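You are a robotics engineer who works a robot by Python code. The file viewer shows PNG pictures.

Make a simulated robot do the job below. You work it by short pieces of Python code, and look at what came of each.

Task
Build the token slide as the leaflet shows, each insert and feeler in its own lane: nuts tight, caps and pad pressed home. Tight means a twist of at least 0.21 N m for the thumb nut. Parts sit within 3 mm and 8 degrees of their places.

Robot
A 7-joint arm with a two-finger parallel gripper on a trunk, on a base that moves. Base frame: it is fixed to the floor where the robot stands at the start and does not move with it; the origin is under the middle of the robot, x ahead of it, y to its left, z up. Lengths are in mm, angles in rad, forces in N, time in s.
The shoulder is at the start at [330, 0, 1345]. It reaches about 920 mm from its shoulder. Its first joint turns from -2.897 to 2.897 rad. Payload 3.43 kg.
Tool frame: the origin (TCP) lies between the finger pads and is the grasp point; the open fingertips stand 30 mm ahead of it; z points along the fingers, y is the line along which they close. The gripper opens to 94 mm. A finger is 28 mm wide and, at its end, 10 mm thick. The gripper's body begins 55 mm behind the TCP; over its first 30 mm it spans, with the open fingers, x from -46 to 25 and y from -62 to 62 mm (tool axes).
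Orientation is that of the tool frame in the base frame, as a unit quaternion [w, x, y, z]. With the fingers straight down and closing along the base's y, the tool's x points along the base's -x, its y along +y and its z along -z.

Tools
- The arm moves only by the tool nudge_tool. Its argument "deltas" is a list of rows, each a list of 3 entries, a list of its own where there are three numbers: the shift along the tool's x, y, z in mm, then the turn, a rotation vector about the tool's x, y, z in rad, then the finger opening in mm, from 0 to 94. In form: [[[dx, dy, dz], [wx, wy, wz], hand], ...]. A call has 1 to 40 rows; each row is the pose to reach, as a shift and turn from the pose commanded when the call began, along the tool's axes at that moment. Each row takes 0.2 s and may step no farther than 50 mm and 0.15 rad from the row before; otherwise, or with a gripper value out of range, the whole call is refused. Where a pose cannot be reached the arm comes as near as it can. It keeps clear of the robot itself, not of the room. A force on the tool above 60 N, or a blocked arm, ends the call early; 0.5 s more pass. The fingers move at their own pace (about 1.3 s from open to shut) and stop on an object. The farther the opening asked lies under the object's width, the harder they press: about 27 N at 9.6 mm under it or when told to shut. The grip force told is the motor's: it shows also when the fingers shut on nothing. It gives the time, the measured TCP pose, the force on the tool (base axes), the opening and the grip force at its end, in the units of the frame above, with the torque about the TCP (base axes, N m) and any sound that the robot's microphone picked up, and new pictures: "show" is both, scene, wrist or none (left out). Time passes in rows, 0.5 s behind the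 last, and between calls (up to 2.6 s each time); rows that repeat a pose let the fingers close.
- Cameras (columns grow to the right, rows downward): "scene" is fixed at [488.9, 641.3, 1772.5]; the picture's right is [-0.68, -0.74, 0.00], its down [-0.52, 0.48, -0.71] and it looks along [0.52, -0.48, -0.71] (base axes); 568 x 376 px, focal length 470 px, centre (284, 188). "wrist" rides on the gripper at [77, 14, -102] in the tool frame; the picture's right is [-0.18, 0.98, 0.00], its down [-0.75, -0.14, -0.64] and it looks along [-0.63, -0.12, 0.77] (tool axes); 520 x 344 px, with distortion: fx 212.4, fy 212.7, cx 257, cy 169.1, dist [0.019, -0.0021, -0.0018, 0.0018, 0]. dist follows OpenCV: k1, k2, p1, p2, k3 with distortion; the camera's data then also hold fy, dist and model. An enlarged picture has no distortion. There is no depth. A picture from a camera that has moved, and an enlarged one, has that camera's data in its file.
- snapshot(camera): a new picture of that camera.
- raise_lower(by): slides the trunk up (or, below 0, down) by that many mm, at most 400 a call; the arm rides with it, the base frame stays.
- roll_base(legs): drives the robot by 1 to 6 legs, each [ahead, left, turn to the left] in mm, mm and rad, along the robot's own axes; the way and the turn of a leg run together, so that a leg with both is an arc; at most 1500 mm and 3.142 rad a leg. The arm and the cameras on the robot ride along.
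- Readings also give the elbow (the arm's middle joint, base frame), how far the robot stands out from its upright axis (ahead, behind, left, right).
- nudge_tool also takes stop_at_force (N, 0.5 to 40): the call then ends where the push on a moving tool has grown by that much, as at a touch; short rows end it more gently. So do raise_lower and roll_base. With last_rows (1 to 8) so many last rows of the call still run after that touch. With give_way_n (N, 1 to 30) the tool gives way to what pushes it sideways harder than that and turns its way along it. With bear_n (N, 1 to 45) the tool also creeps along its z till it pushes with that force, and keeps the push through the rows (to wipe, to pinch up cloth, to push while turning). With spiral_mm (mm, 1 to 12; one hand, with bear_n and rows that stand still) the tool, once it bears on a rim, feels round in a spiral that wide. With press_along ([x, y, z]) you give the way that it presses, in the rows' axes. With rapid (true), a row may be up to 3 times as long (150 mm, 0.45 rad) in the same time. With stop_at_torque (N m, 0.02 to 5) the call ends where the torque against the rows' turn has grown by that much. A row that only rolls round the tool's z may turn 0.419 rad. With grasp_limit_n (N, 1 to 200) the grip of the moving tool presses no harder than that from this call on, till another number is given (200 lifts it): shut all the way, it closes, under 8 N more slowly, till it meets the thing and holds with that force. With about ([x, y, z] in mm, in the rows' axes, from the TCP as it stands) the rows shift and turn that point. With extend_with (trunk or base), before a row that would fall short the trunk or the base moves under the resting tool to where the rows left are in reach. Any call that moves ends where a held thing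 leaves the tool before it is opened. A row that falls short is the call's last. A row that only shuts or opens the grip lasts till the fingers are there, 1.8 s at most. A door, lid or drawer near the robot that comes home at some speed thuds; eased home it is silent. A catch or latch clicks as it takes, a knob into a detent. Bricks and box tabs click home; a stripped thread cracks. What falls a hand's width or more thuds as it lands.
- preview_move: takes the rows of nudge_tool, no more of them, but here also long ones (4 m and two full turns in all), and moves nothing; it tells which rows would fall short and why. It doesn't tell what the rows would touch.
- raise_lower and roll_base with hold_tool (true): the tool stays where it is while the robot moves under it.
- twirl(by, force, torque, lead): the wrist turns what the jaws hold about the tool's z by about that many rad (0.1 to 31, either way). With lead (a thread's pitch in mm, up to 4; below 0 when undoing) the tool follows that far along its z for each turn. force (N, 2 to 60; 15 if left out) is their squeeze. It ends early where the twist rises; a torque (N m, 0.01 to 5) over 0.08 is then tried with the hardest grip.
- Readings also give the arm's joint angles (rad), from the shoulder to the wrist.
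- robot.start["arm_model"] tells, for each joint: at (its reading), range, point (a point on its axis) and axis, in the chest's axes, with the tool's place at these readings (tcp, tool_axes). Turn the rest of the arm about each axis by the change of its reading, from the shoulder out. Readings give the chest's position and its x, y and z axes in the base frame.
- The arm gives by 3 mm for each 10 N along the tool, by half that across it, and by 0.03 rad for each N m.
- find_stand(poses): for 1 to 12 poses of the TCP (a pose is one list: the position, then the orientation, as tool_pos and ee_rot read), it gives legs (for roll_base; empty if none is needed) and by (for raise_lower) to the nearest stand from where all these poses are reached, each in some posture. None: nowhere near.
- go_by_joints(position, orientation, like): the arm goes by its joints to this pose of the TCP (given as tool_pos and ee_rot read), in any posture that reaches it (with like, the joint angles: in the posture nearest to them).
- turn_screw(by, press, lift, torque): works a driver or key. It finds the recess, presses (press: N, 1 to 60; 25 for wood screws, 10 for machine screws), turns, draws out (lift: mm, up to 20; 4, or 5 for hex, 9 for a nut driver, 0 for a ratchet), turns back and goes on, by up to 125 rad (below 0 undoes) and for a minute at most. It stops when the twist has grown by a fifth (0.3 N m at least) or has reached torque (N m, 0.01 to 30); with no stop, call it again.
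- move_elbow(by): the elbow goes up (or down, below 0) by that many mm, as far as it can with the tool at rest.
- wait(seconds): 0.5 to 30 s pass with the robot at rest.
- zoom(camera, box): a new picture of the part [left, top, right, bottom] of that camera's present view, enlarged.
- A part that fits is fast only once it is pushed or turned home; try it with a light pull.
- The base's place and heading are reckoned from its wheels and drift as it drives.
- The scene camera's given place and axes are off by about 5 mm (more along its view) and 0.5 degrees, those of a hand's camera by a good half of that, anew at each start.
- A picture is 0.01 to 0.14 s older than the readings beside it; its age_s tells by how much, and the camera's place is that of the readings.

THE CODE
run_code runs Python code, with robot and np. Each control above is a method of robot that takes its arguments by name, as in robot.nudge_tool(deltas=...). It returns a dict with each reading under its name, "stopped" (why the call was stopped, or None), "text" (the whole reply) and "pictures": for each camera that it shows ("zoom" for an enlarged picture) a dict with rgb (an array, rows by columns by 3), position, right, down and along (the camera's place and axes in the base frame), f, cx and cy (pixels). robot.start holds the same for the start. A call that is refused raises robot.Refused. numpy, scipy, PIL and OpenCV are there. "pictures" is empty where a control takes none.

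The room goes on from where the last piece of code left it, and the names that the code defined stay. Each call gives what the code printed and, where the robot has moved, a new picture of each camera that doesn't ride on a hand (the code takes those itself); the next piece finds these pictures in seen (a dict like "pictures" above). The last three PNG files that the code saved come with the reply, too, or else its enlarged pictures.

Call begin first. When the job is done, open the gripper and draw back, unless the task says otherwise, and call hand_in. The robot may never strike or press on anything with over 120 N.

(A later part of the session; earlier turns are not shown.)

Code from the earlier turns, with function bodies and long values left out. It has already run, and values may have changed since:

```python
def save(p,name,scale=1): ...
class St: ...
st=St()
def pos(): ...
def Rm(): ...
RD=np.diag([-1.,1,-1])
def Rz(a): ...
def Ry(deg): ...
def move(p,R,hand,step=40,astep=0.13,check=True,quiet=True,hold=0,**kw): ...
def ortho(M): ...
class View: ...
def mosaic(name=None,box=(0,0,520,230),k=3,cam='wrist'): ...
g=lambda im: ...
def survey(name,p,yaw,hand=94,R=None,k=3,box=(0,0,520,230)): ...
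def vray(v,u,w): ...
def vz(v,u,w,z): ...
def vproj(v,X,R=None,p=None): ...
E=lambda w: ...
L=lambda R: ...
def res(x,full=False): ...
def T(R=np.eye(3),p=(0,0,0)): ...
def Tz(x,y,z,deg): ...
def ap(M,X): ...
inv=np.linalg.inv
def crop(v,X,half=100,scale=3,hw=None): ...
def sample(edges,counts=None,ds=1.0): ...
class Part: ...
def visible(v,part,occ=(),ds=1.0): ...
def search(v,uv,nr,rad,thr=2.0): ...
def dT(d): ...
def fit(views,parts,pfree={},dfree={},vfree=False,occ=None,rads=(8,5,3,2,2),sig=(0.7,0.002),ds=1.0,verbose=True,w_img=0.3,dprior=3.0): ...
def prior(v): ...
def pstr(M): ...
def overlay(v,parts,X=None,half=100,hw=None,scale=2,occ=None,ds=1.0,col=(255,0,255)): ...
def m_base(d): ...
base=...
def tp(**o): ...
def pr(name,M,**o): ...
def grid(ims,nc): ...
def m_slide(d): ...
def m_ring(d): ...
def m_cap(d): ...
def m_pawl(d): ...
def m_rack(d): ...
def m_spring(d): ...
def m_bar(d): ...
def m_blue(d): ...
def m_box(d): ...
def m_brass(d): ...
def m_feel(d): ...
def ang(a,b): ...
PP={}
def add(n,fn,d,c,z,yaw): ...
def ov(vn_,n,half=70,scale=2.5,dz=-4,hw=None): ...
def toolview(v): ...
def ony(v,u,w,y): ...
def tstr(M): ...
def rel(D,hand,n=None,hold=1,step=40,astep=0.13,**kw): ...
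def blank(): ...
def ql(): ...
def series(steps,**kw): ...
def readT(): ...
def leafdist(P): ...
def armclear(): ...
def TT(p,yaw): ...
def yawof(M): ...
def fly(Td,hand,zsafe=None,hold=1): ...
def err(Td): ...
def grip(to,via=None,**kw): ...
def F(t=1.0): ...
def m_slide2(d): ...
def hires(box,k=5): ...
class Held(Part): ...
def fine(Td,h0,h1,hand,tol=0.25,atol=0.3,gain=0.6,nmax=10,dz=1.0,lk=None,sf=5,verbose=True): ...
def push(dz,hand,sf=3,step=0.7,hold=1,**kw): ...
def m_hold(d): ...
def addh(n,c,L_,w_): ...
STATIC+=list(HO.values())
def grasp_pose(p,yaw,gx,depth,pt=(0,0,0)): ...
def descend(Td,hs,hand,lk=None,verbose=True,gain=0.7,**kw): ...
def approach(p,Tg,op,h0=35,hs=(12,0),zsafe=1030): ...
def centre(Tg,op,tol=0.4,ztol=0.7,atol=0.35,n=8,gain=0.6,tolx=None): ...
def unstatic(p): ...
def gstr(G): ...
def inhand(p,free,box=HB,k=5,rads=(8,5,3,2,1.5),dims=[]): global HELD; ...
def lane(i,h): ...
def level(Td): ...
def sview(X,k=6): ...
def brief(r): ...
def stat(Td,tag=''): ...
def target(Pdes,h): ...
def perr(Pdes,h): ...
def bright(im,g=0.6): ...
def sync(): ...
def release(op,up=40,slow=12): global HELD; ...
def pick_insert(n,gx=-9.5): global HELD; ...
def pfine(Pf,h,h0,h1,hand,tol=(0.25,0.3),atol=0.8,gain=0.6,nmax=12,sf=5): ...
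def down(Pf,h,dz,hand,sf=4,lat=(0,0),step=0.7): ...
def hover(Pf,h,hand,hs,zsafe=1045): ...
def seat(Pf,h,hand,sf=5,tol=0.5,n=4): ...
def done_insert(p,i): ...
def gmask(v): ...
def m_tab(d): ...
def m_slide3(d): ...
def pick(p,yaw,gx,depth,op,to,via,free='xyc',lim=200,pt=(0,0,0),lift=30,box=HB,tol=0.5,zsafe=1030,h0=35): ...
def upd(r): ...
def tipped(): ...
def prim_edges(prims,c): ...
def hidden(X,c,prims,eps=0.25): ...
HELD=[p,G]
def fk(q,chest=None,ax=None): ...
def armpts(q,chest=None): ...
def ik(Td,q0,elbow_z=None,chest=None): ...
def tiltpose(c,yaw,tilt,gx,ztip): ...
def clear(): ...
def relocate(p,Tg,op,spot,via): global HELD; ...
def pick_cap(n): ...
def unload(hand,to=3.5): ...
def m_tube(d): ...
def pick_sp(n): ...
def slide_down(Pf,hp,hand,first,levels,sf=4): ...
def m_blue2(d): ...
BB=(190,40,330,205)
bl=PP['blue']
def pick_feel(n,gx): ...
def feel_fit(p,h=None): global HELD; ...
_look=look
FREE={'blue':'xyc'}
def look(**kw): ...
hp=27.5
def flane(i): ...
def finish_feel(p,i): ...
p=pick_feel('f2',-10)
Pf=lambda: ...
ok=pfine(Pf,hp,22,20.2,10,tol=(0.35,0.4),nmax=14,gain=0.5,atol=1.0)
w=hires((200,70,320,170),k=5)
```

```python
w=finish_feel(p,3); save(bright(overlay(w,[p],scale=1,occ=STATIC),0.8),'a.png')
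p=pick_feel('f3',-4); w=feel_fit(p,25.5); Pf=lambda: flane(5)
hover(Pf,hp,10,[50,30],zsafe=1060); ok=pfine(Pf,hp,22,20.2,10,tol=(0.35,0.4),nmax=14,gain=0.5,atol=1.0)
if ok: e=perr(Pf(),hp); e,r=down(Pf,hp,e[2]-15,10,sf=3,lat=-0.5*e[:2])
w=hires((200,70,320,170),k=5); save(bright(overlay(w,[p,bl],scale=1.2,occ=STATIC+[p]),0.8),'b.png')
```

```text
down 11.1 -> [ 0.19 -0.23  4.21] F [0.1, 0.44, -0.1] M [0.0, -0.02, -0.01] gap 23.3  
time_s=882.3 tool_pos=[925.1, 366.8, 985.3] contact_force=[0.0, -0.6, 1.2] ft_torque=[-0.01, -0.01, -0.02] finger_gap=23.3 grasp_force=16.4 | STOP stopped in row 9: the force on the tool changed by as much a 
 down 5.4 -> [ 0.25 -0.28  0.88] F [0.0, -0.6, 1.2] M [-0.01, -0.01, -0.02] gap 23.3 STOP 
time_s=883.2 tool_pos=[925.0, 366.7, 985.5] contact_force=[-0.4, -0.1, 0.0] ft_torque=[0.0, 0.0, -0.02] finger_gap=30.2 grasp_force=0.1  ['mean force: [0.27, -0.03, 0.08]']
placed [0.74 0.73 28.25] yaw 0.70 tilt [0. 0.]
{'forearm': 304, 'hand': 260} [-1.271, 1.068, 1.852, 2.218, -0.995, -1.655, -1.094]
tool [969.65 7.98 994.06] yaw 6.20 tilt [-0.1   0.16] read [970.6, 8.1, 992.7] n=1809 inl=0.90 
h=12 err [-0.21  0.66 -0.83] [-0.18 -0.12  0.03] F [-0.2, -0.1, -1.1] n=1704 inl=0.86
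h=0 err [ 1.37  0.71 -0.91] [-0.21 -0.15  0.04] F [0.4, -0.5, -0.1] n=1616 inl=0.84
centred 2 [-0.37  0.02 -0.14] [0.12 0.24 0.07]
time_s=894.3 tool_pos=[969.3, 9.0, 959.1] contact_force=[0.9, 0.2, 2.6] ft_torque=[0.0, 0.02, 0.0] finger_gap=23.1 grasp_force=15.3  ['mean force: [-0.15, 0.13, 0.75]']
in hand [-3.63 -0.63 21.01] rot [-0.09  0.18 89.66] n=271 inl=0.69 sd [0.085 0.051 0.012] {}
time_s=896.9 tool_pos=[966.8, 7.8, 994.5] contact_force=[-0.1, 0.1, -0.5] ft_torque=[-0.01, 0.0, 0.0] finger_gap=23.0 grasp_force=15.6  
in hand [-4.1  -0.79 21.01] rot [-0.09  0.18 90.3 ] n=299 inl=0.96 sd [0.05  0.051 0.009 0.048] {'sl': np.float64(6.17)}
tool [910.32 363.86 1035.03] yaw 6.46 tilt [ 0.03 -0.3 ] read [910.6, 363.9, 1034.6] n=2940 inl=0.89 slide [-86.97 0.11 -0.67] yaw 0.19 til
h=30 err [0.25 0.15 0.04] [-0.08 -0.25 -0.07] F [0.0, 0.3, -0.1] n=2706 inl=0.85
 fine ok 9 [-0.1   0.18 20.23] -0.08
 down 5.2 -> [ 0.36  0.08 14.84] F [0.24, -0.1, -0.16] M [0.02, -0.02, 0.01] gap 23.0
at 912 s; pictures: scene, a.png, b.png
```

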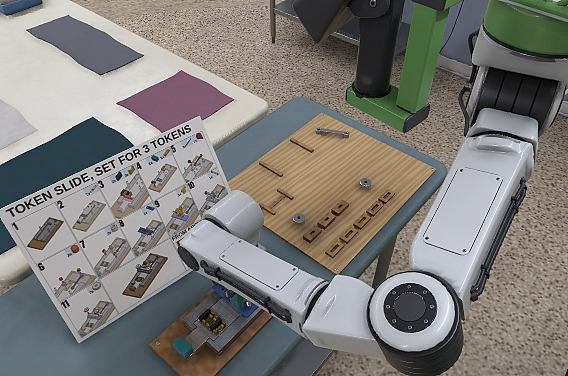

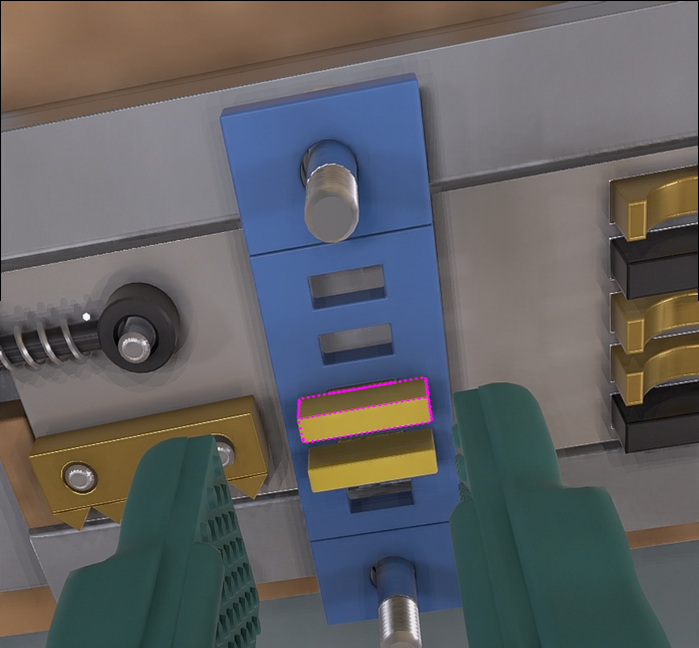

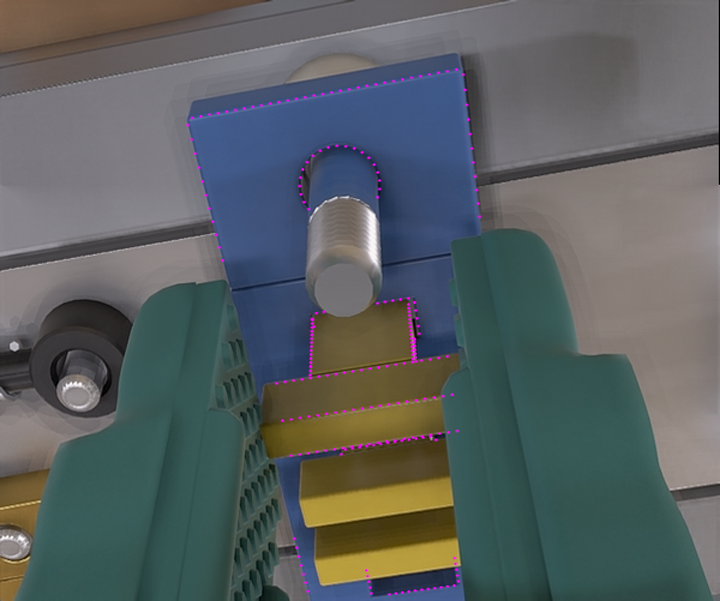

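```python
w=finish_feel(p,5); save(bright(overlay(w,[p],scale=1,occ=STATIC),0.8),'a.png')
p=PP['bar']; p.fn=lambda d:[('tube',s*d.p,0,d.r,d.ri,-d.h,0,d.c) for s in(1,-1)]+[('boxt',-d.p+d.r-1,d.p-d.r+1,-d.w,d.w,-d.t,0)]
p.d.update(c=0.5,h=13.0,ri=4.55)
move([950,150,1050],Ry(6),22); move([1100,-100,1050],Ry(30),22)
w=pick(p,yawof(p.M),0,3.8,22,0,15,lim=24,box=BB,zsafe=1030)
w=inhand(p,'xyc',box=BB,rads=(4,3,2,1.5),dims=['ri','w','r']); save(bright(overlay(w,[p],scale=1.0),0.8),'b.png')
```

```text
down 9.8 -> [0.25 0.35 5.48] F [-0.09, -0.07, -0.09] M [0.02, 0.01, -0.03] gap 23.0  
time_s=917.4 tool_pos=[908.3, 364.6, 985.4] contact_force=[0.4, 1.0, -0.4] ft_torque=[-0.03, 0.01, 0.0] finger_gap=23.0 grasp_force=16.1 | STOP stopped in row 11: the force on the tool changed by as much  
 down 6.7 -> [0.11 0.34 0.88] F [0.4, 1.0, -0.4] M [-0.03, 0.01, 0.0] gap 23.0 STOP 
time_s=918.7 tool_pos=[908.3, 364.4, 985.5] contact_force=[0.0, -0.2, 0.4] ft_torque=[0.01, 0.0, 0.0] finger_gap=29.9 grasp_force=0.0  ['mean force: [-0.09, 0.16, 0.17]']
placed [0.69 -20.80 28.25] yaw 0.32 tilt [0. 0.]
{'forearm': 260, 'hand': 409} [-0.347, 1.089, 1.428, 1.311, -1.052, -1.564, -1.524]
tool [1185.07 -195.38 982.31] yaw 34.51 tilt [-0.16 -0.1 ] read [1187.5, -194.4, 981.6] n=649 inl=0.84 
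h=12 err [-1.38 -0.68 -0.56] [ 0.16 -0.11 -0.18] F [-0.3, -0.2, 0.0] n=660 inl=0.78
h=0 err [-1.34 -0.67  0.75] [ 0.15 -0.11 -0.19] F [0.8, -0.3, 0.6] n=656 inl=0.77
centred 2 [ 0.15 -0.05  0.05] [-0.06  0.17  0.09]
time_s=934.1 tool_pos=[1186.9, -193.2, 946.8] contact_force=[0.4, -1.2, 2.5] ft_torque=[0.06, -0.05, 0.01] finger_gap=11.0 grasp_force=22.4  ['mean force: [-0.04, -0.02, 0.62]']
in hand [ 0.57 -0.8  22.79] rot [ 0.11 -0.23  0.06] n=434 inl=0.86 sd [0.036 0.058 0.002] {}
time_s=936.5 tool_pos=[1188.8, -191.2, 976.9] contact_force=[-0.5, -0.7, -0.8] ft_torque=[-0.01, 0.01, -0.01] finger_gap=11.0 grasp_force=22.5  
in hand [ 0.59 -0.78 22.79] rot [ 0.11 -0.23  0.06] n=434 inl=0.83 sd [0.036 0.055 0.001] {}
in hand [ 0.62 -0.78 22.79] rot [ 0.11 -0.23  0.06] n=433 inl=0.86 sd [0.038 0.053 0.001 0.041 0.071 0.033] {'ri': np.float64(4.57), 'w': np.float64(5.75), 'r': np.float64(8.95)}
at 936 s; pictures: scene, a.png, b.png
```

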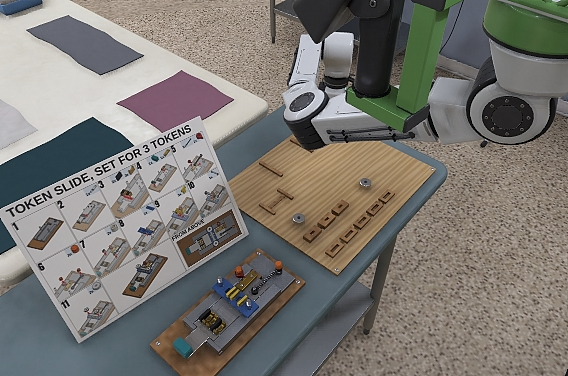

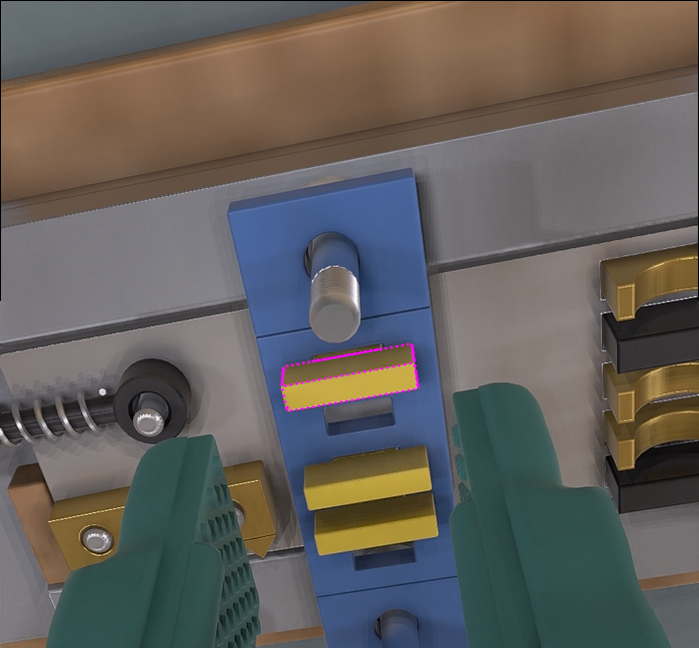

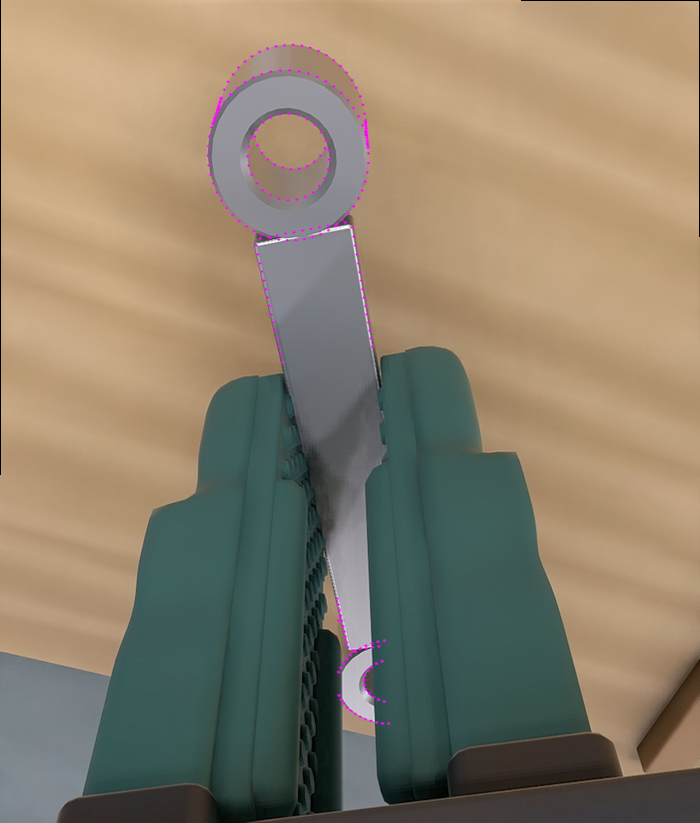

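```python
hp=13.6; Pf=lambda: base.M@T(Rz(np.pi/2),[0,0,20+hp])
move([1100,-100,1060],Ry(20),0); move([950,120,1060],Ry(6.2),0)
hover(Pf,hp,0,[52,38],zsafe=1060); ok=pfine(Pf,hp,31,29.2,0,tol=(0.35,0.3),nmax=14,gain=0.5,atol=0.3)
if ok: ok=slide_down(Pf,hp,0,24,[14,4],sf=3.5); print(ok)
w=hires(BB,k=5); save(bright(overlay(w,[p,base],scale=1.1,occ=STATIC+[p]),0.8),'a.png')
```

```text
tool [934.87 367.33 1044.79] yaw 6.04 tilt [0.01 0.25] read [934.8, 369.3, 1043.9] n=3244 inl=0.86 slide [-86.95 0.13 -0.67] yaw 0.21 til
h=38 err [-0.78  0.19  0.26] [-0.24 -0.06 -0.18] F [1.0, -0.4, -0.9] n=2864 inl=0.86
 fine ok 3 [ 0.02 -0.15 29.9 ] -0.2
 down 5.9 -> [-0.12 -0.33 24.75] F [0.24, 0.32, -0.45] M [0.0, -0.03, 0.03] gap 11.0  
 down 10.7 -> [ 0.12  0.28 14.53] F [0.27, 0.28, -0.47] M [-0.02, 0.01, 0.0] gap 11.0  
 down 10.5 -> [-0.25  0.08  2.86] F [0.1, 0.06, -0.62] M [-0.01, -0.01, -0.01] gap 11.0  
 down 4.1 -> [-0.24  0.02 -0.04] F [-0.29, -0.05, 1.59] M [0.04, 0.01, -0.03] gap 11.0  
True
at 955 s; pictures: scene, a.png
```

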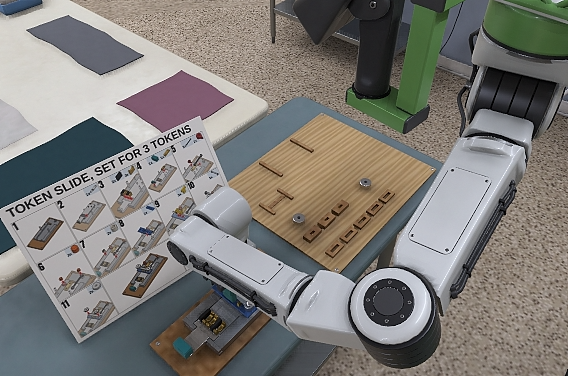

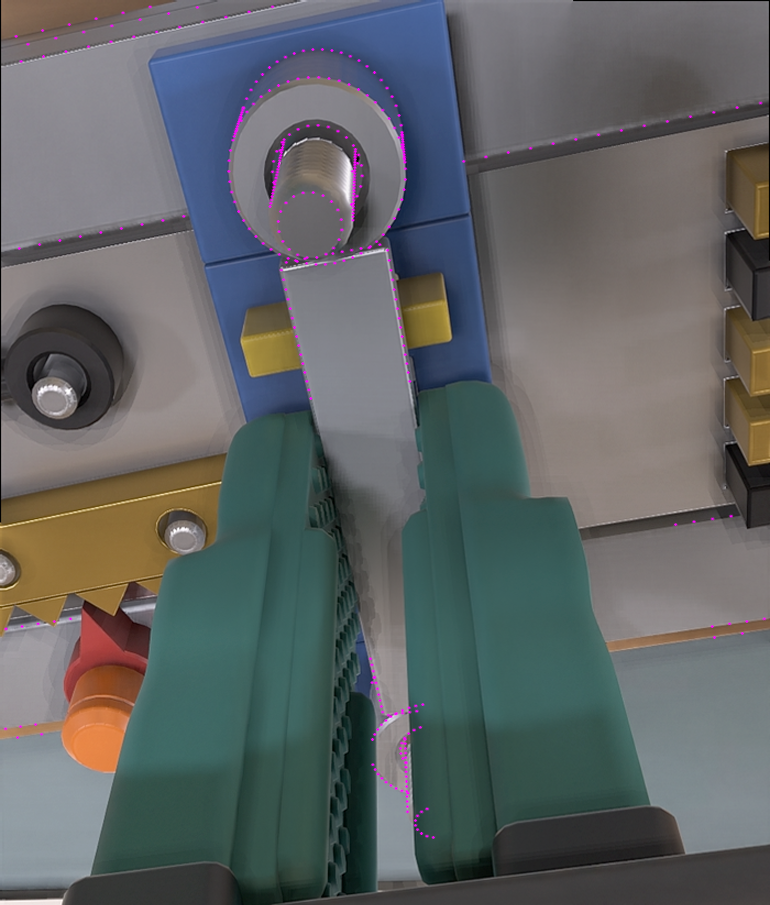

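```python
M=Pf(); release(19,up=60,slow=16); p.M=M; STATIC.append(p); look(verbose=True); save(bright(overlay(st.v,[p],X=p.M[:3,3],half=200,hw=300,scale=1.5,occ=STATIC),0.8),'a.png')
FREE={}
A=[];b=[];A2=[];b2=[]
move([935,367,1050],Ry(6),40)
for yaw in(6,70,130,70,6,-60,-120,-60,6,96,130,6,-84,-120,6):
    cur=yawof(st.T[:3,:3]@RD.T) if A else 6
    rel(T(Rz(-np.radians(yaw-cur))),40,astep=0.35,hold=2); look(k=2,box=(0,0,520,230))
    R=st.T[:2,:2]; A.append(np.c_[R,-np.eye(2)]); b.append(-st.T[:2,3]); b2.append(pos()[:2]-st.T[:2,3]); A2.append(np.c_[R,np.eye(2)])
A=np.vstack(A);b=np.concatenate(b); x=np.linalg.lstsq(A,b,rcond=None)[0]; print('axis in my tool frame',x,np.std(A@x-b))
A2=np.vstack(A2);b2=np.concatenate(b2); x2=np.linalg.lstsq(A2,b2,rcond=None)[0]; print('by readings',x2,np.std(A2@x2-b2)); print(st.r['joint angles'],clear())
```

```text
time_s=955.8 tool_pos=[935.2, 367.6, 992.0] contact_force=[-0.4, -0.2, 2.2] ft_torque=[0.03, 0.0, -0.02] finger_gap=19.1 grasp_force=0.1  ['mean force: [0.14, -0.17, 2.43]']
tool [933.98 369.37 1050.26] yaw 6.56 tilt [0.05 0.16] read [934.3, 370.0, 1049.7] n=3843 inl=0.84 slide [-86.96 0.13 -0.67] yaw 0.21 til
axis in my tool frame [  0.067  -0.847 935.33  364.543] 0.43454149710439727
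by readings [ 0.021 -0.268 -0.146  0.993] 0.7037167482980988
[-1.888, 1.372, 1.724, 1.77, -1.346, -1.447, -0.009] 168
at 980 s; pictures: scene, a.png
```

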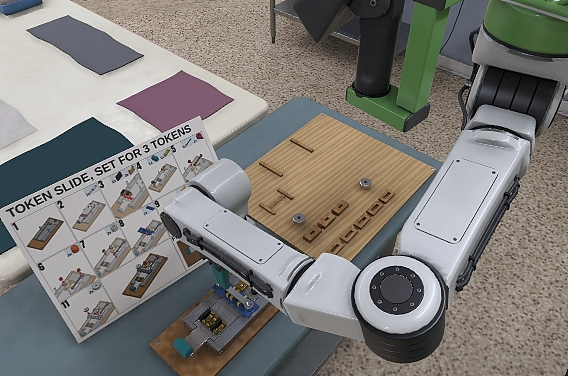

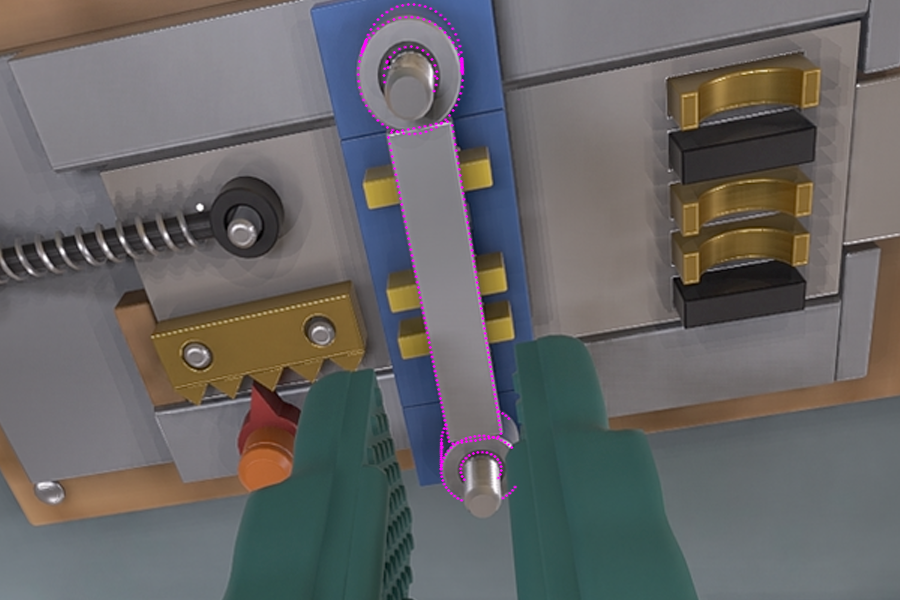

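```python
YC=-0.8
def m_nut(d): return [('cyl',0,0,d.r,-d.h,-0.4),('circ',0,0,0,d.ri)]
def pick_nut(n):
    p=PP[n]; p.fn=m_nut; p.d.update(r=14.75,h=8.6,ri=4.0); p.M[2,3]=925.2; p.M[:3,:3]=Rz(np.radians(6.2))
    Tg=grasp_pose(p,6.2,0.05,7.5); approach(p,Tg,38,zsafe=1050); fit([st.v],[p],{n:'xy'},occ=STATIC,rads=(3,2,2)); Tg=grasp_pose(p,6.2,0.05,7.5)
    centre(Tg,38,tol=0.6,tolx=0.25,ztol=0.7,n=14,gain=0.5)
    grip(15,via=33,grasp_limit_n=200); unstatic(p); look(occ=STATIC+[p]); inhand(p,'xy')
    r=push(-10,15,sf=8,step=2); r=rel(T(p=[0,0,-20]),15); brief(r); look(); w=inhand(p,'xy',box=(215,85,302,165),k=6,rads=(4,3,2,1.5),dims=['ri','r']); return p,w
p,w=pick_nut('nut1'); save(bright(overlay(w,[p],scale=1.4,ds=0.8),0.8),'a.png')
hp=14.7; Pf=lambda: base.M@T(Rz(np.pi/2),[0,base.d['sy'],34+hp])
move([960,200,1070],Ry(6.2),15)
hover(Pf,hp,15,[45,24],zsafe=1070); ok=pfine(Pf,hp,17,15.2,15,tol=(0.3,0.3),nmax=16,gain=0.5,atol=5)
w=hires((215,75,302,165),k=5); save(bright(overlay(w,[p,base],scale=1.4,occ=STATIC+[p]),0.8),'b.png')
```

```text
{'forearm': 219, 'hand': 154} [-1.417, 1.164, 1.84, 2.002, -1.082, -1.496, -0.757]
tool [1015.47 109.92 979.82] yaw 6.18 tilt [-0.27  0.25] read [1015.8, 110.2, 980.9] n=1065 inl=0.88 
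h=12 err [-0.59 -1.22  0.69] [0.11 0.24 0.05] F [-0.2, -0.1, 0.0] n=982 inl=0.87
h=0 err [-0.17 -0.84  0.47] [0.13 0.22 0.08] F [0.0, -0.4, -0.5] n=943 inl=0.81
fit: n=161 inl=0.70 rms=0.52
   nut1 [1014.48 109.96 925.20] yaw 6.20 tilt [0. 0.] {}
centred 8 [ 0.23 -0.16  0.21] [-0.12  0.01 -0.21]
time_s=991.8 tool_pos=[1013.7, 109.9, 943.4] contact_force=[0.3, 0.2, 0.4] ft_torque=[-0.01, 0.01, 0.0] finger_gap=28.5 grasp_force=26.9  ['mean force: [-0.1, 0.03, 0.02]']
in hand [ 0.15 -0.7  18.44] rot [ 0.19  0.11 -0.2 ] n=143 inl=0.67 sd [0.08  0.109] {}
time_s=994.1 tool_pos=[1014.9, 110.2, 975.2] contact_force=[-0.4, 0.8, 0.0] ft_torque=[-0.01, -0.01, -0.02] finger_gap=28.5 grasp_force=27.0  
in hand [-0.22 -0.87 18.44] rot [ 0.19  0.11 -0.2 ] n=150 inl=0.69 sd [0.098 0.072 0.067 0.109] {'ri': np.float64(4.34), 'r': np.float64(14.82)}
tool [973.34 372.63 1046.68] yaw 5.74 tilt [-0.34 -0.05] read [972.8, 373.9, 1046.3] n=3069 inl=0.85 slide [-86.95 0.05 -0.67] yaw 0.20 til
h=24 err [-0.53 -0.75 -0.62] [-0.01 -0.24  0.29] F [-0.4, 0.7, -0.8] n=2758 inl=0.83
 fine ok 12 [ 0.21 -0.02 15.74] 0.27
at 1009 s; pictures: scene, a.png, b.png
```

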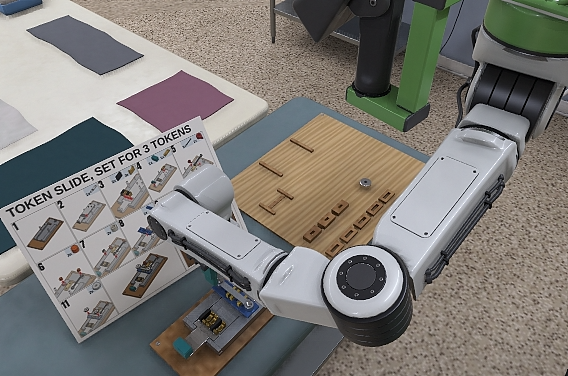

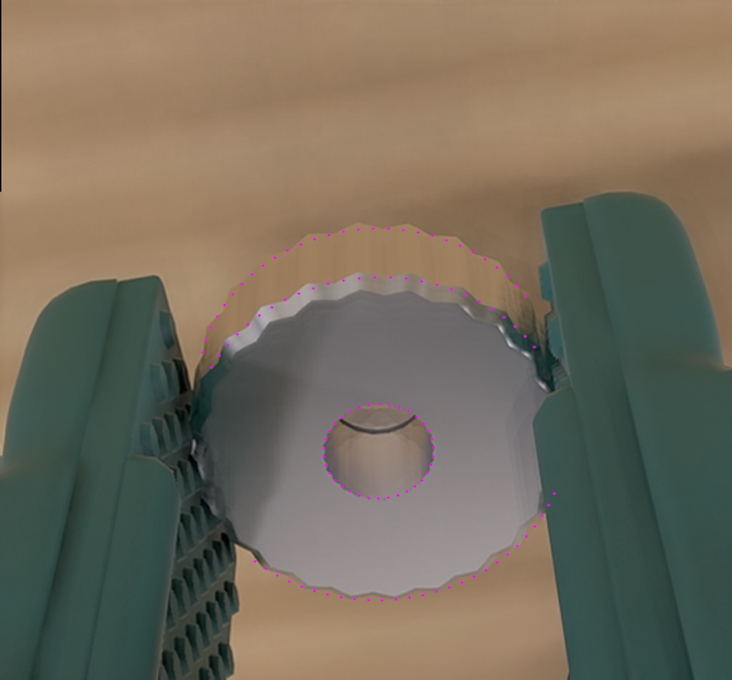

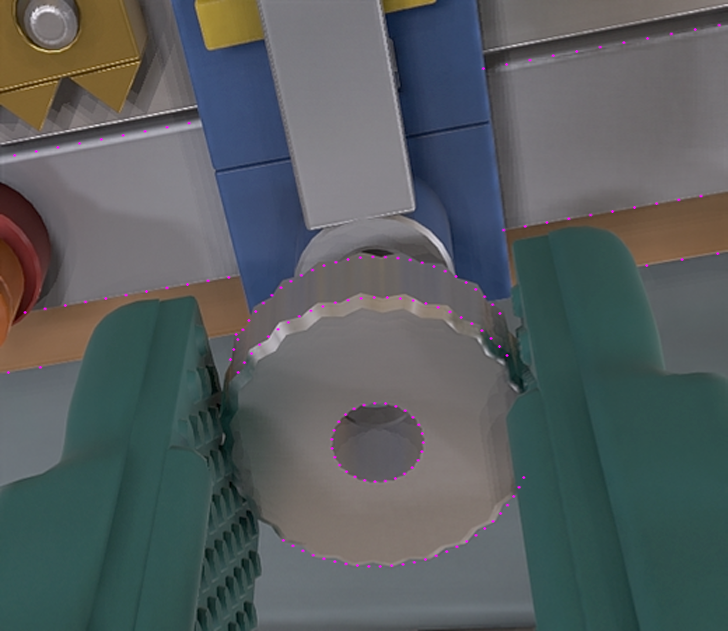

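```python
e=perr(Pf(),hp); e,r=down(Pf,hp,6,15,sf=3.5,lat=-0.5*e[:2],step=0.5); print(F())
if not r['stopped']: e,r=down(Pf,hp,e[2]+0.5,15,sf=3.5,lat=-0.5*e[:2],step=0.5); print(F())
print(st.r['text'])
w=inhand(p,'xy',box=(215,85,302,165),k=6,rads=(4,3,2,1.5)); save(bright(overlay(w,[p,base],scale=1.3,occ=STATIC+[p]),0.8),'a.png')
```

```text
down 6 -> [ 0.47 -0.3   9.13] F [-0.21, 0.28, -0.41] M [-0.01, 0.0, 0.0] gap 28.5  
(array([-0.07, -0.15, -0.26]), array([0.  , 0.  , 0.03]))
time_s=1016.1 tool_pos=[973.1, 373.0, 1006.3] contact_force=[1.0, 0.4, -0.5] ft_torque=[0.04, -0.02, 0.0] finger_gap=28.5 grasp_force=26.8 | STOP stopped in row 12: the force on the tool changed by as much  
 down 9.6 -> [ 0.53 -0.07  3.94] F [1.0, 0.4, -0.5] M [0.04, -0.02, 0.0] gap 28.5 STOP 
(array([ 1.24,  0.66, -0.13]), array([ 0.04, -0.03,  0.01]))
time_s: 1017.1
tool_pos: [973.1, 373.0, 1006.3]
ee_rot: [0.003, -0.055, 0.998, 0.0]
contact_force: [-0.6, 1.2, -0.9]
mean force: [1.24, 0.66, -0.13]
ft_torque: [0.04, -0.03, 0.01]
finger_gap: 28.5
grasp_force: 26.9
joint angles: [-1.775, 1.309, 1.752, 1.618, -1.299, -1.388, 0.01]
elbow: [629.1, 364.5, 1281.6]
trunk travel left (down, up): [-580.0, 30.0]
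robot x, y, heading: [338.2, 0.0, 0.005]
stands out: [684.0, 429.0, 470.0, 295.0]
chest position: [689.8, 6.5, 1380.6]
chest axes: [[0.9999, 0.0066, -0.0152], [-0.0066, 1.0, -0.0002], [0.0152, 0.0003, 0.9999]]
in hand [-0.25 -0.88 18.44] rot [ 0.19  0.11 -0.2 ] n=151 inl=0.75 sd [0.068 0.074] {}
at 1017 s; pictures: scene, a.png
```

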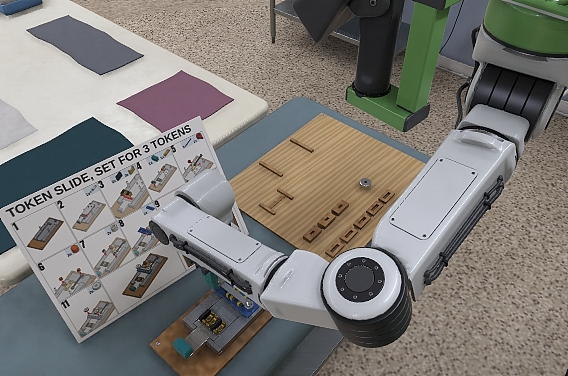

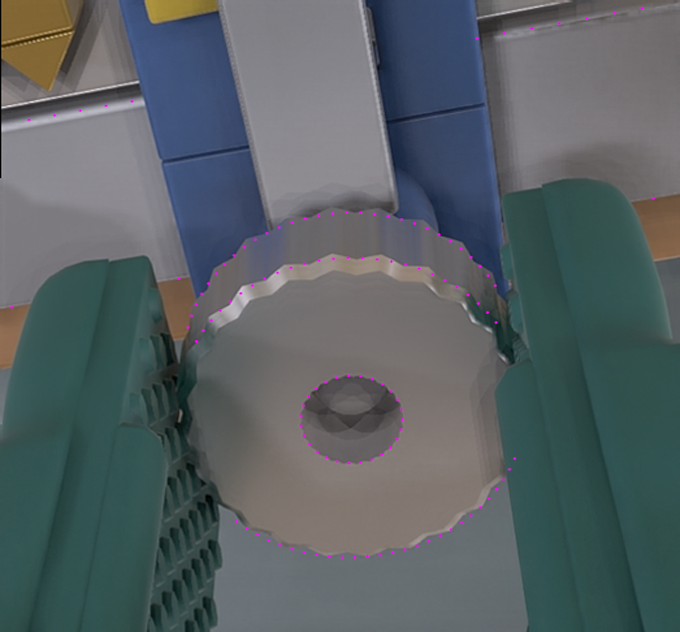

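```python
rows=[[[0,0,0],[0,0,0],15]]*2+[[[0,0,0],[0,0,0.12*i],15] for i in range(1,21)]+[[[0,0,0],[0,0,2.4],15]]*2
print(robot.preview_move(deltas=rows)['text'])
r=upd(robot.nudge_tool(deltas=rows,bear_n=4,stop_at_torque=0.25)); print(r['text']); look(verbose=True); print(perr(Pf(),hp),clear())
w=inhand(p,'xy',box=(215,85,302,165),k=6,rads=(4,3,2,1.5)); save(bright(overlay(st.v,[p,base],scale=1,ds=2,occ=STATIC+[p]),0.8),'a.png')
```

```text
every row is in reach
time_s: 1022.1
tool_pos: [973.0, 373.1, 1005.8]
ee_rot: [0.003, 0.912, 0.411, 0.0]
contact_force: [-0.2, 0.6, 6.5]
mean force: [-0.4, 0.58, 3.33]
ft_torque: [-0.05, -0.07, -0.02]
finger_gap: 28.7
grasp_force: 26.8
joint angles: [-1.751, 1.393, 1.84, 1.606, -1.384, -1.295, 2.398]
elbow: [639.1, 367.5, 1306.3]
joints allow a turn about the tool's z of: [0.524, -5.76]
trunk travel left (down, up): [-580.0, 30.0]
robot x, y, heading: [338.2, 0.0, 0.005]
stands out: [725.0, 429.0, 473.0, 295.0]
chest position: [689.6, 6.4, 1380.7]
chest axes: [[0.9999, 0.0066, -0.015], [-0.0066, 1.0, -0.0001], [0.015, 0.0002, 0.9999]]
tool [974.70 371.00 1005.91] yaw -131.37 tilt [-0.06  0.3 ] read [973.0, 373.1, 1005.8] n=1507 inl=0.72 slide [-87.38 0.03 -0.67] yaw 0.28 til
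[-0.229 -0.219  3.387] 82
in hand [-0.18 -0.86 18.44] rot [ 0.19  0.11 -0.2 ] n=151 inl=0.73 sd [0.071 0.084] {}
at 1022 s; pictures: scene, a.png
```

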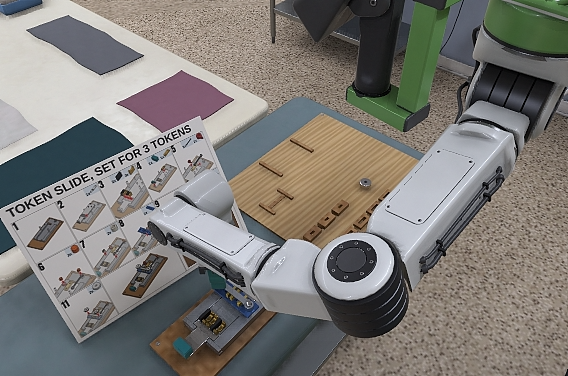

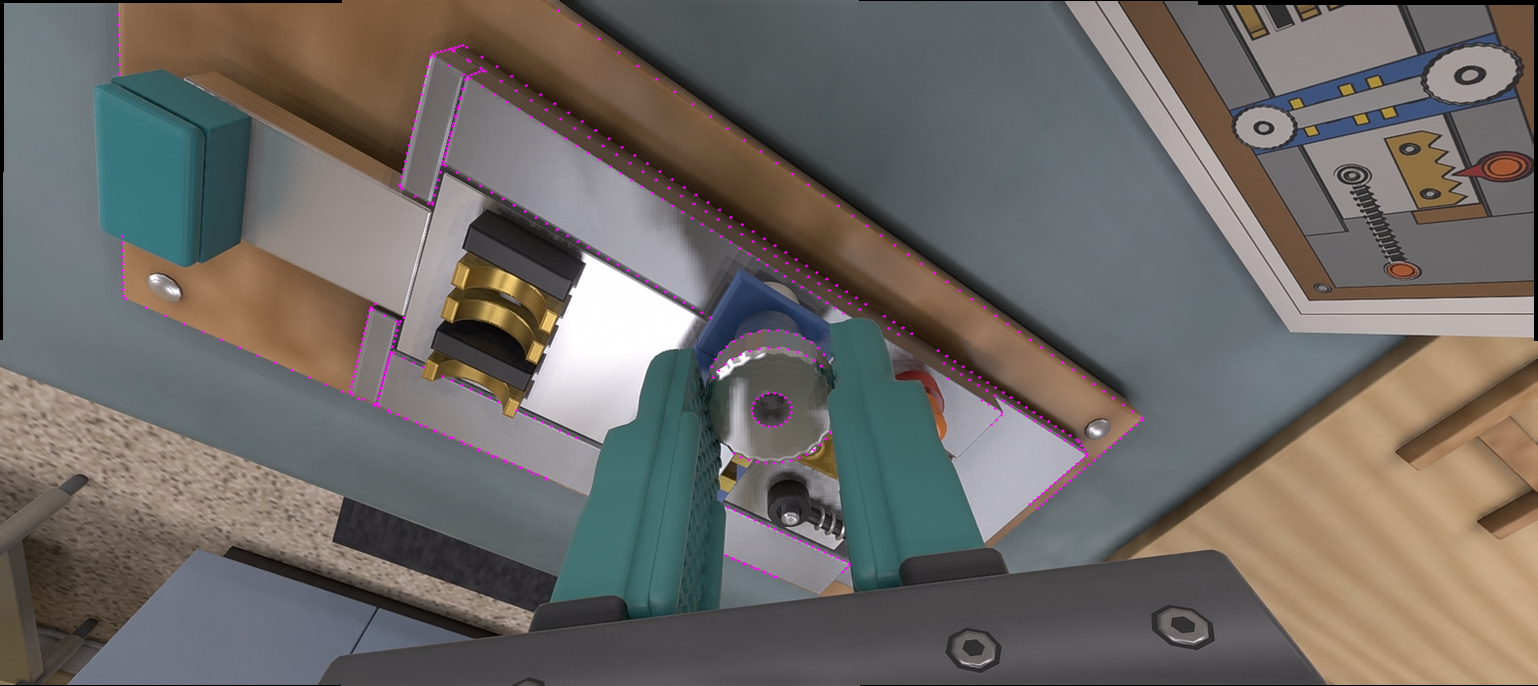

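```python
def nut_h(): return perr(Pf(),hp)
def stroke(back,fwd,step=0.15,lim=9,tq=0.1):
    r=upd(robot.nudge_tool(deltas=[[[0,0,0],[0,0,0],37]]*2))
    rel(T(Rz(-back)),37,astep=0.35,hold=1)
    look(k=2); ax=ap(st.T,[0.05,YC,0]); c=Pf()[:3,3]; e=ax[:2]-c[:2]
    if np.abs(e).max()>0.6:
        rel(T(p=st.T[:3,:3].T@[-0.6*e[0],-0.6*e[1],0]),37); look(k=2)
    r=upd(robot.nudge_tool(deltas=[[[0,0,0],[0,0,0],15]]*3,grasp_limit_n=lim))
    n=int(np.ceil(fwd/step)); rows=[[[0,0,1.25*fwd*i/n/6.283],[0,0,fwd*i/n],15] for i in range(1,n+1)]; rows+=[rows[-1]]*2
    q0=st.r['joint angles'][6]; r=upd(robot.nudge_tool(deltas=rows,stop_at_torque=tq)); look(k=2)
    print('turned',round(r['joint angles'][6]-q0,2),'tool z',round(st.T[2,3],2),'F',r['contact_force'],'M',r['ft_torque'],'gap',r['finger_gap'],r['grasp_force'],'j7',r['joint angles'][6],'clear',clear(),r['stopped'] or '')
    return r
def nut_top():
    """height of the nut's top over the rail, from its hole and rim; the nut is on the stud's axis"""
    w=hires((215,85,302,165),k=6); c=Pf()[:3,3]; n2=Part('n2',m_nut,p.d,Tz(c[0],c[1],st.nz,0))
    fit([w],[n2],{'n2':'z'},rads=(6,4,3,2),ds=0.4,verbose=False); st.nz=n2.M[2,3]; st.w=w; return round(st.nz-base.M[2,3],2)
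st.nz=p.M[2,3]; print(nut_top()); HELD=[]
push(-0.8,15,sf=10)
for i in range(2):
    r=stroke(4.4,4.4); print(' top',nut_top())
    if r['stopped']: break
save(bright(st.w.img,0.8),'a.png')
```

```text
52.45
turned 0.0 tool z 1004.96 F [-0.9, 0.4, 0.2] M [-0.04, 0.0, -0.03] gap 28.5 7.2 j7 3.004 clear 72 
 top 52.58
turned -0.0 tool z 1005.33 F [0.4, -0.9, -0.7] M [0.0, -0.02, 0.0] gap 28.4 8.0 j7 3.005 clear 71 
 top 52.52
at 1032 s; pictures: scene, a.png
```

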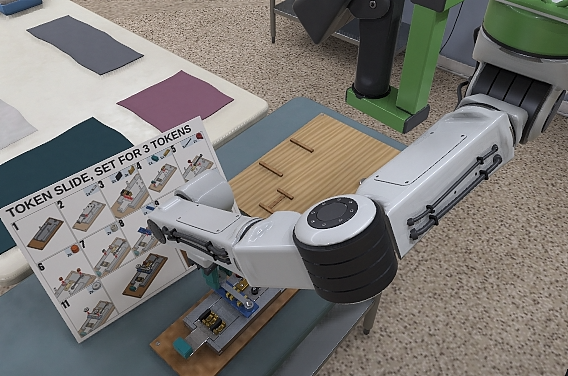

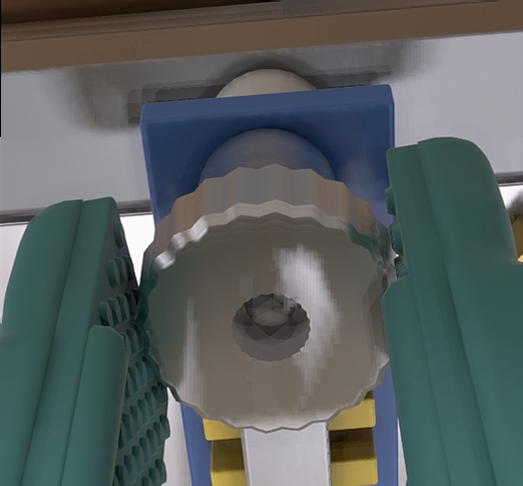

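```python
print(st.r['text'])
def roll(a,hand,step=0.35,dz=0.0,hold=1,**kw):
    n=int(np.ceil(abs(a)/step)); rows=[[[0,0,dz*i/n],[0,0,a*i/n],hand] for i in range(1,n+1)]; rows+=[rows[-1]]*hold
    t=robot.preview_move(deltas=rows)['text']
    if not t.startswith('every row'): print(t); raise RuntimeError('short')
    return upd(robot.nudge_tool(deltas=rows,**kw))
r=upd(robot.nudge_tool(deltas=[[[0,0,0],[0,0,0],37]]*2))
r=roll(-2.5,37); print(r['text']); look(verbose=True); print(ap(inv(Pf()),ap(st.T,[0.05,YC,0]))); blank()
```

```text
time_s: 1031.6
tool_pos: [975.2, 373.8, 1004.0]
ee_rot: [0.0, 0.995, 0.103, 0.0]
contact_force: [0.4, -0.9, -0.7]
ft_torque: [0.0, -0.02, 0.0]
finger_gap: 28.4
grasp_force: 8.0
joint angles: [-1.681, 1.566, 2.028, 1.607, -1.546, -1.1, 3.005]
elbow: [659.2, 376.8, 1362.3]
out of reach, approached as far as the arm can: row 1 (row 1: joint 7 at its end (1 is at the shoulder); short by 0.0 mm and 0.14 rad)
joints allow a turn about the tool's z of: [0.0, -5.934]
trunk travel left (down, up): [-580.0, 30.0]
robot x, y, heading: [338.2, 0.0, 0.005]
stands out: [741.0, 429.0, 473.0, 295.0]
chest position: [690.8, 5.4, 1379.6]
chest axes: [[0.9999, 0.0066, -0.0152], [-0.0066, 1.0, -0.0002], [0.0152, 0.0003, 0.9999]]
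time_s: 1034.9
tool_pos: [974.9, 373.5, 1005.3]
ee_rot: [0.0, 0.215, 0.977, 0.0]
contact_force: [0.6, 0.3, 0.8]
ft_torque: [0.0, 0.0, 0.02]
finger_gap: 36.5
grasp_force: 0.1
joint angles: [-1.682, 1.553, 2.016, 1.606, -1.536, -1.114, 0.506]
elbow: [658.9, 377.3, 1362.3]
joints allow a turn about the tool's z of: [2.443, -3.491]
trunk travel left (down, up): [-580.0, 30.0]
robot x, y, heading: [338.2, 0.0, 0.005]
stands out: [686.0, 429.0, 473.0, 295.0]
chest position: [691.3, 6.2, 1380.4]
chest axes: [[0.9999, 0.0066, -0.0152], [-0.0066, 1.0, -0.0001], [0.0151, 0.0002, 0.9999]]
tool [975.18 372.02 1005.74] yaw -24.86 tilt [ 0.15 -0.07] read [974.9, 373.5, 1005.3] n=3108 inl=0.77 slide [-87.00 0.03 -0.67] yaw 0.18 til
[ 0.679 -0.274 21.663]
at 1035 s; pictures: scene, z.png
```

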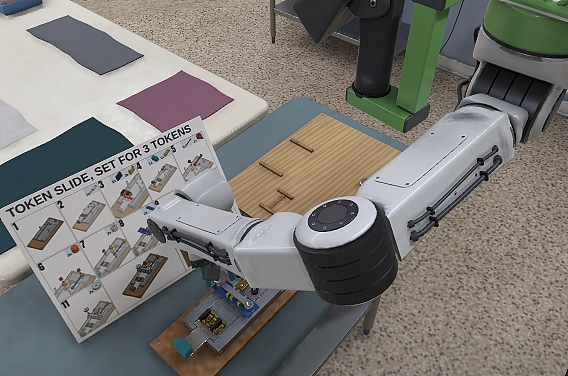

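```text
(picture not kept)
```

```python
def stroke(fwd,j_start=-2.0,step=0.15,lim=9,tq=0.1):
    r=upd(robot.nudge_tool(deltas=[[[0,0,0],[0,0,0],37]]*2))
    roll(j_start-st.r['joint angles'][6],37)
    look(); ax=ap(st.T,[0.05,YC,0]); c=Pf()[:3,3]; e=np.r_[ax[:2]-c[:2],st.T[2,3]-(st.nz+19.0)]
    if np.abs(e).max()>0.6:
        rel(T(p=st.T[:3,:3].T@(-0.6*e)),37); look()
    r=upd(robot.nudge_tool(deltas=[[[0,0,0],[0,0,0],15]]*3,grasp_limit_n=lim))
    q0=st.r['joint angles'][6]; r=roll(fwd,15,step=step,dz=1.25*fwd/6.283,hold=2,stop_at_torque=tq); look()
    print('turned',round(r['joint angles'][6]-q0,2),'tool z',round(st.T[2,3],2),'F',r['contact_force'],'M',r['ft_torque'],'gap',r['finger_gap'],r['grasp_force'],'j7',r['joint angles'][6],'clear',clear(),r['stopped'] or '')
    return r
for i in range(3):
    r=stroke(4.0); print(' top',nut_top())
    if r['stopped']: break
save(bright(st.w.img,0.8),'a.png')
```

```text
turned 4.0 tool z 1005.24 F [2.1, -1.6, -0.1] M [-0.03, -0.03, 0.0] gap 28.9 7.3 j7 2.004 clear 96 
 top 51.83
turned 4.0 tool z 1004.96 F [0.2, -0.3, 0.5] M [0.04, 0.0, -0.02] gap 28.0 7.7 j7 2.0 clear 95 
 top 50.98
turned 4.0 tool z 1004.47 F [-2.4, -2.6, 0.4] M [-0.06, 0.05, 0.03] gap 29.4 7.8 j7 2.005 clear 94 
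 top 50.41
at 1069 s; pictures: scene, a.png
```

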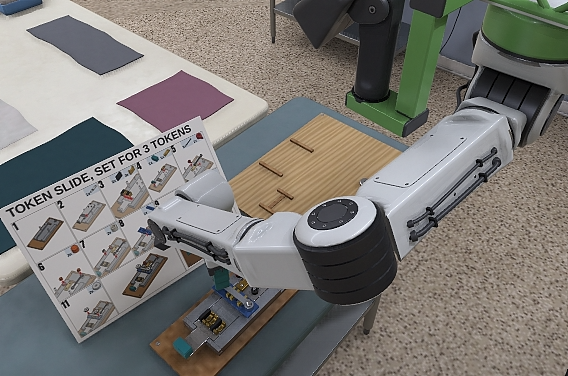

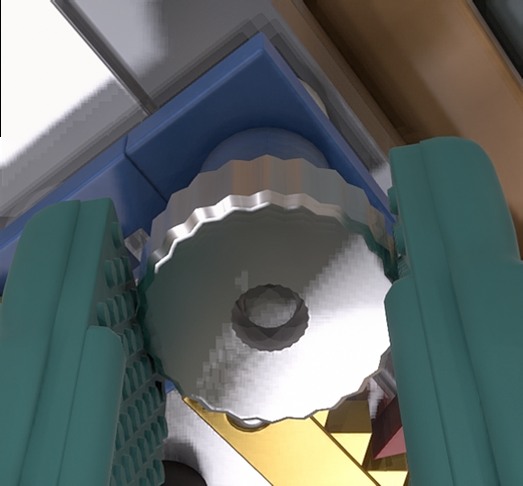

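```python
for i in range(3):
    r=stroke(3.3,j_start=-1.6,step=0.1); print(' top',nut_top())
    if r['stopped']: break
print(F()); save(bright(st.w.img,0.8),'a.png')
```

```text
turned 3.31 tool z 1003.27 F [-0.8, -3.3, -0.5] M [-0.09, 0.0, 0.02] gap 28.3 7.4 j7 1.705 clear 101 
 top 49.07
turned 3.31 tool z 1002.92 F [-2.1, -2.8, -0.3] M [-0.05, 0.09, 0.01] gap 28.3 7.7 j7 1.702 clear 102 
 top 49.0
turned 3.3 tool z 1002.22 F [0.4, 0.3, -0.8] M [0.04, 0.02, -0.04] gap 28.1 8.2 j7 1.707 clear 100 
 top 48.23
(array([-0.01, -0.34,  0.03]), array([-0.01, -0.05, -0.01]))
at 1108 s; pictures: scene, a.png
```

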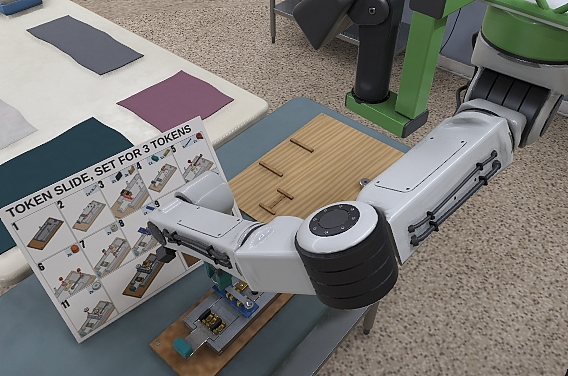

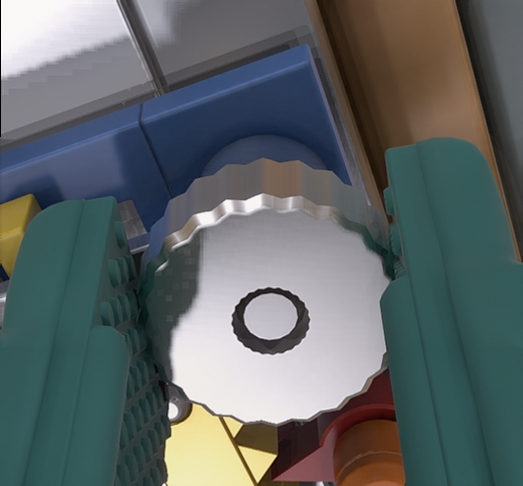

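```python
for i in range(2):
    r=stroke(3.3,j_start=-1.6,step=0.1); print(' top',nut_top())
    if r['stopped']: break
print(F()); save(bright(st.w.img,0.8),'a.png')
```

```text
turned 1.41 tool z 1002.34 F [1.6, 0.7, -0.2] M [-0.03, -0.03, 0.05] gap 28.6 7.2 j7 -0.197 clear 101 stopped in row 15: the torque grew by the amount asked; the commanded pose is now the measured one
 top 48.41
(array([ 1.77,  2.08, -0.13]), array([-0.07, -0.06,  0.06]))
at 1120 s; pictures: scene, a.png
```

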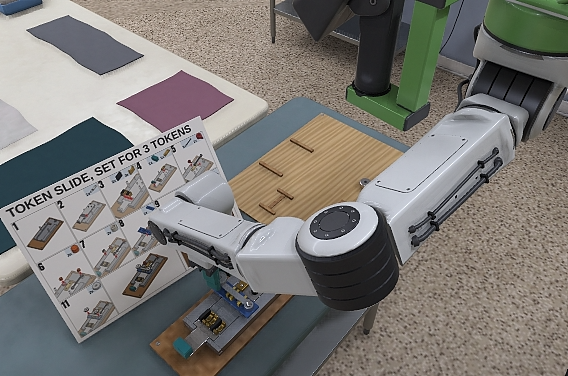

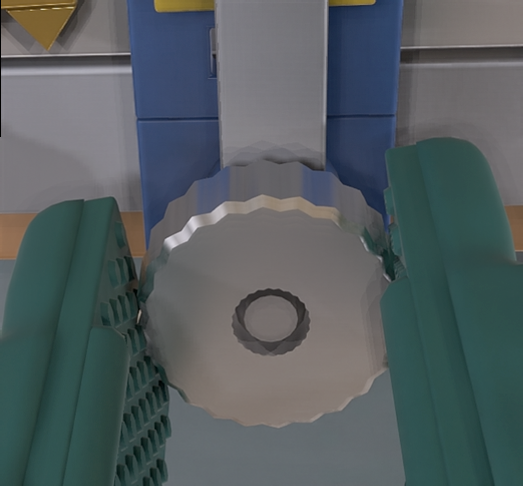

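```python
def tq(n=4):
    ms=[];fs=[]
    for i in range(n):
        f,m=F(0.5); ms.append(m); fs.append(f)
    return np.mean(ms,0),np.mean(fs,0)
def tighten(goal=0.32,step=0.04,nmax=25):
    r=upd(robot.nudge_tool(deltas=[[[0,0,0],[0,0,0],15]]*3,grasp_limit_n=200)); print('grip',r['grasp_force'],r['finger_gap'],tq())
    q0=st.r['joint angles'][6]; last=0
    for i in range(nmax):
        s=step if last<0.24 else step/2
        r=roll(s,15,step=0.01,hold=1); m,f=tq(3); last=m[2]; print(round(st.r['joint angles'][6]-q0,3),'M',m.round(3),'F',f.round(1),st.r['finger_gap'])
        if last>goal: return True
    return False
w0=hires((215,85,302,165),k=6)
ok=tighten(nmax=12); print(ok); look(); print(nut_top())
save(bright(np.hstack([w0.img,st.w.img]),0.8),'a.png',1.3)
```

```text
grip 25.4 27.8 (array([0.013, 0.055, 0.04 ]), array([-1.377,  2.36 ,  0.253]))
0.041 M [ 0.027 -0.03   0.04 ] F [-0.1  0.1  0.1] 27.8
0.082 M [ 0.08  -0.003  0.043] F [-1.9  2.   0.2] 27.8
0.127 M [0.057 0.003 0.017] F [1.5 2.9 0. ] 27.8
0.164 M [-0.043  0.003  0.047] F [-0.2  4.7  0.3] 27.8
0.199 M [-0.023 -0.01   0.053] F [-0.1  4.1  0.1] 27.8
0.24 M [-0.04  -0.027  0.043] F [2.  2.9 0.2] 27.8
0.275 M [0.017 0.01  0.047] F [-2.3  2.2  0.2] 27.8
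0.315 M [0.077 0.017 0.093] F [-2.7  1.4 -0.1] 27.8
0.361 M [0.023 0.06  0.033] F [-0.6  3.7  0.1] 27.8
0.394 M [-0.027  0.033  0.063] F [-0.6  4.1 -0. ] 27.8
0.434 M [0.113 0.037 0.07 ] F [-3.   1.7 -0. ] 27.8
0.478 M [ 0.1   -0.027  0.067] F [-0.9  3.5 -0.1] 27.8
False
48.58
at 1154 s; pictures: scene, a.png
```

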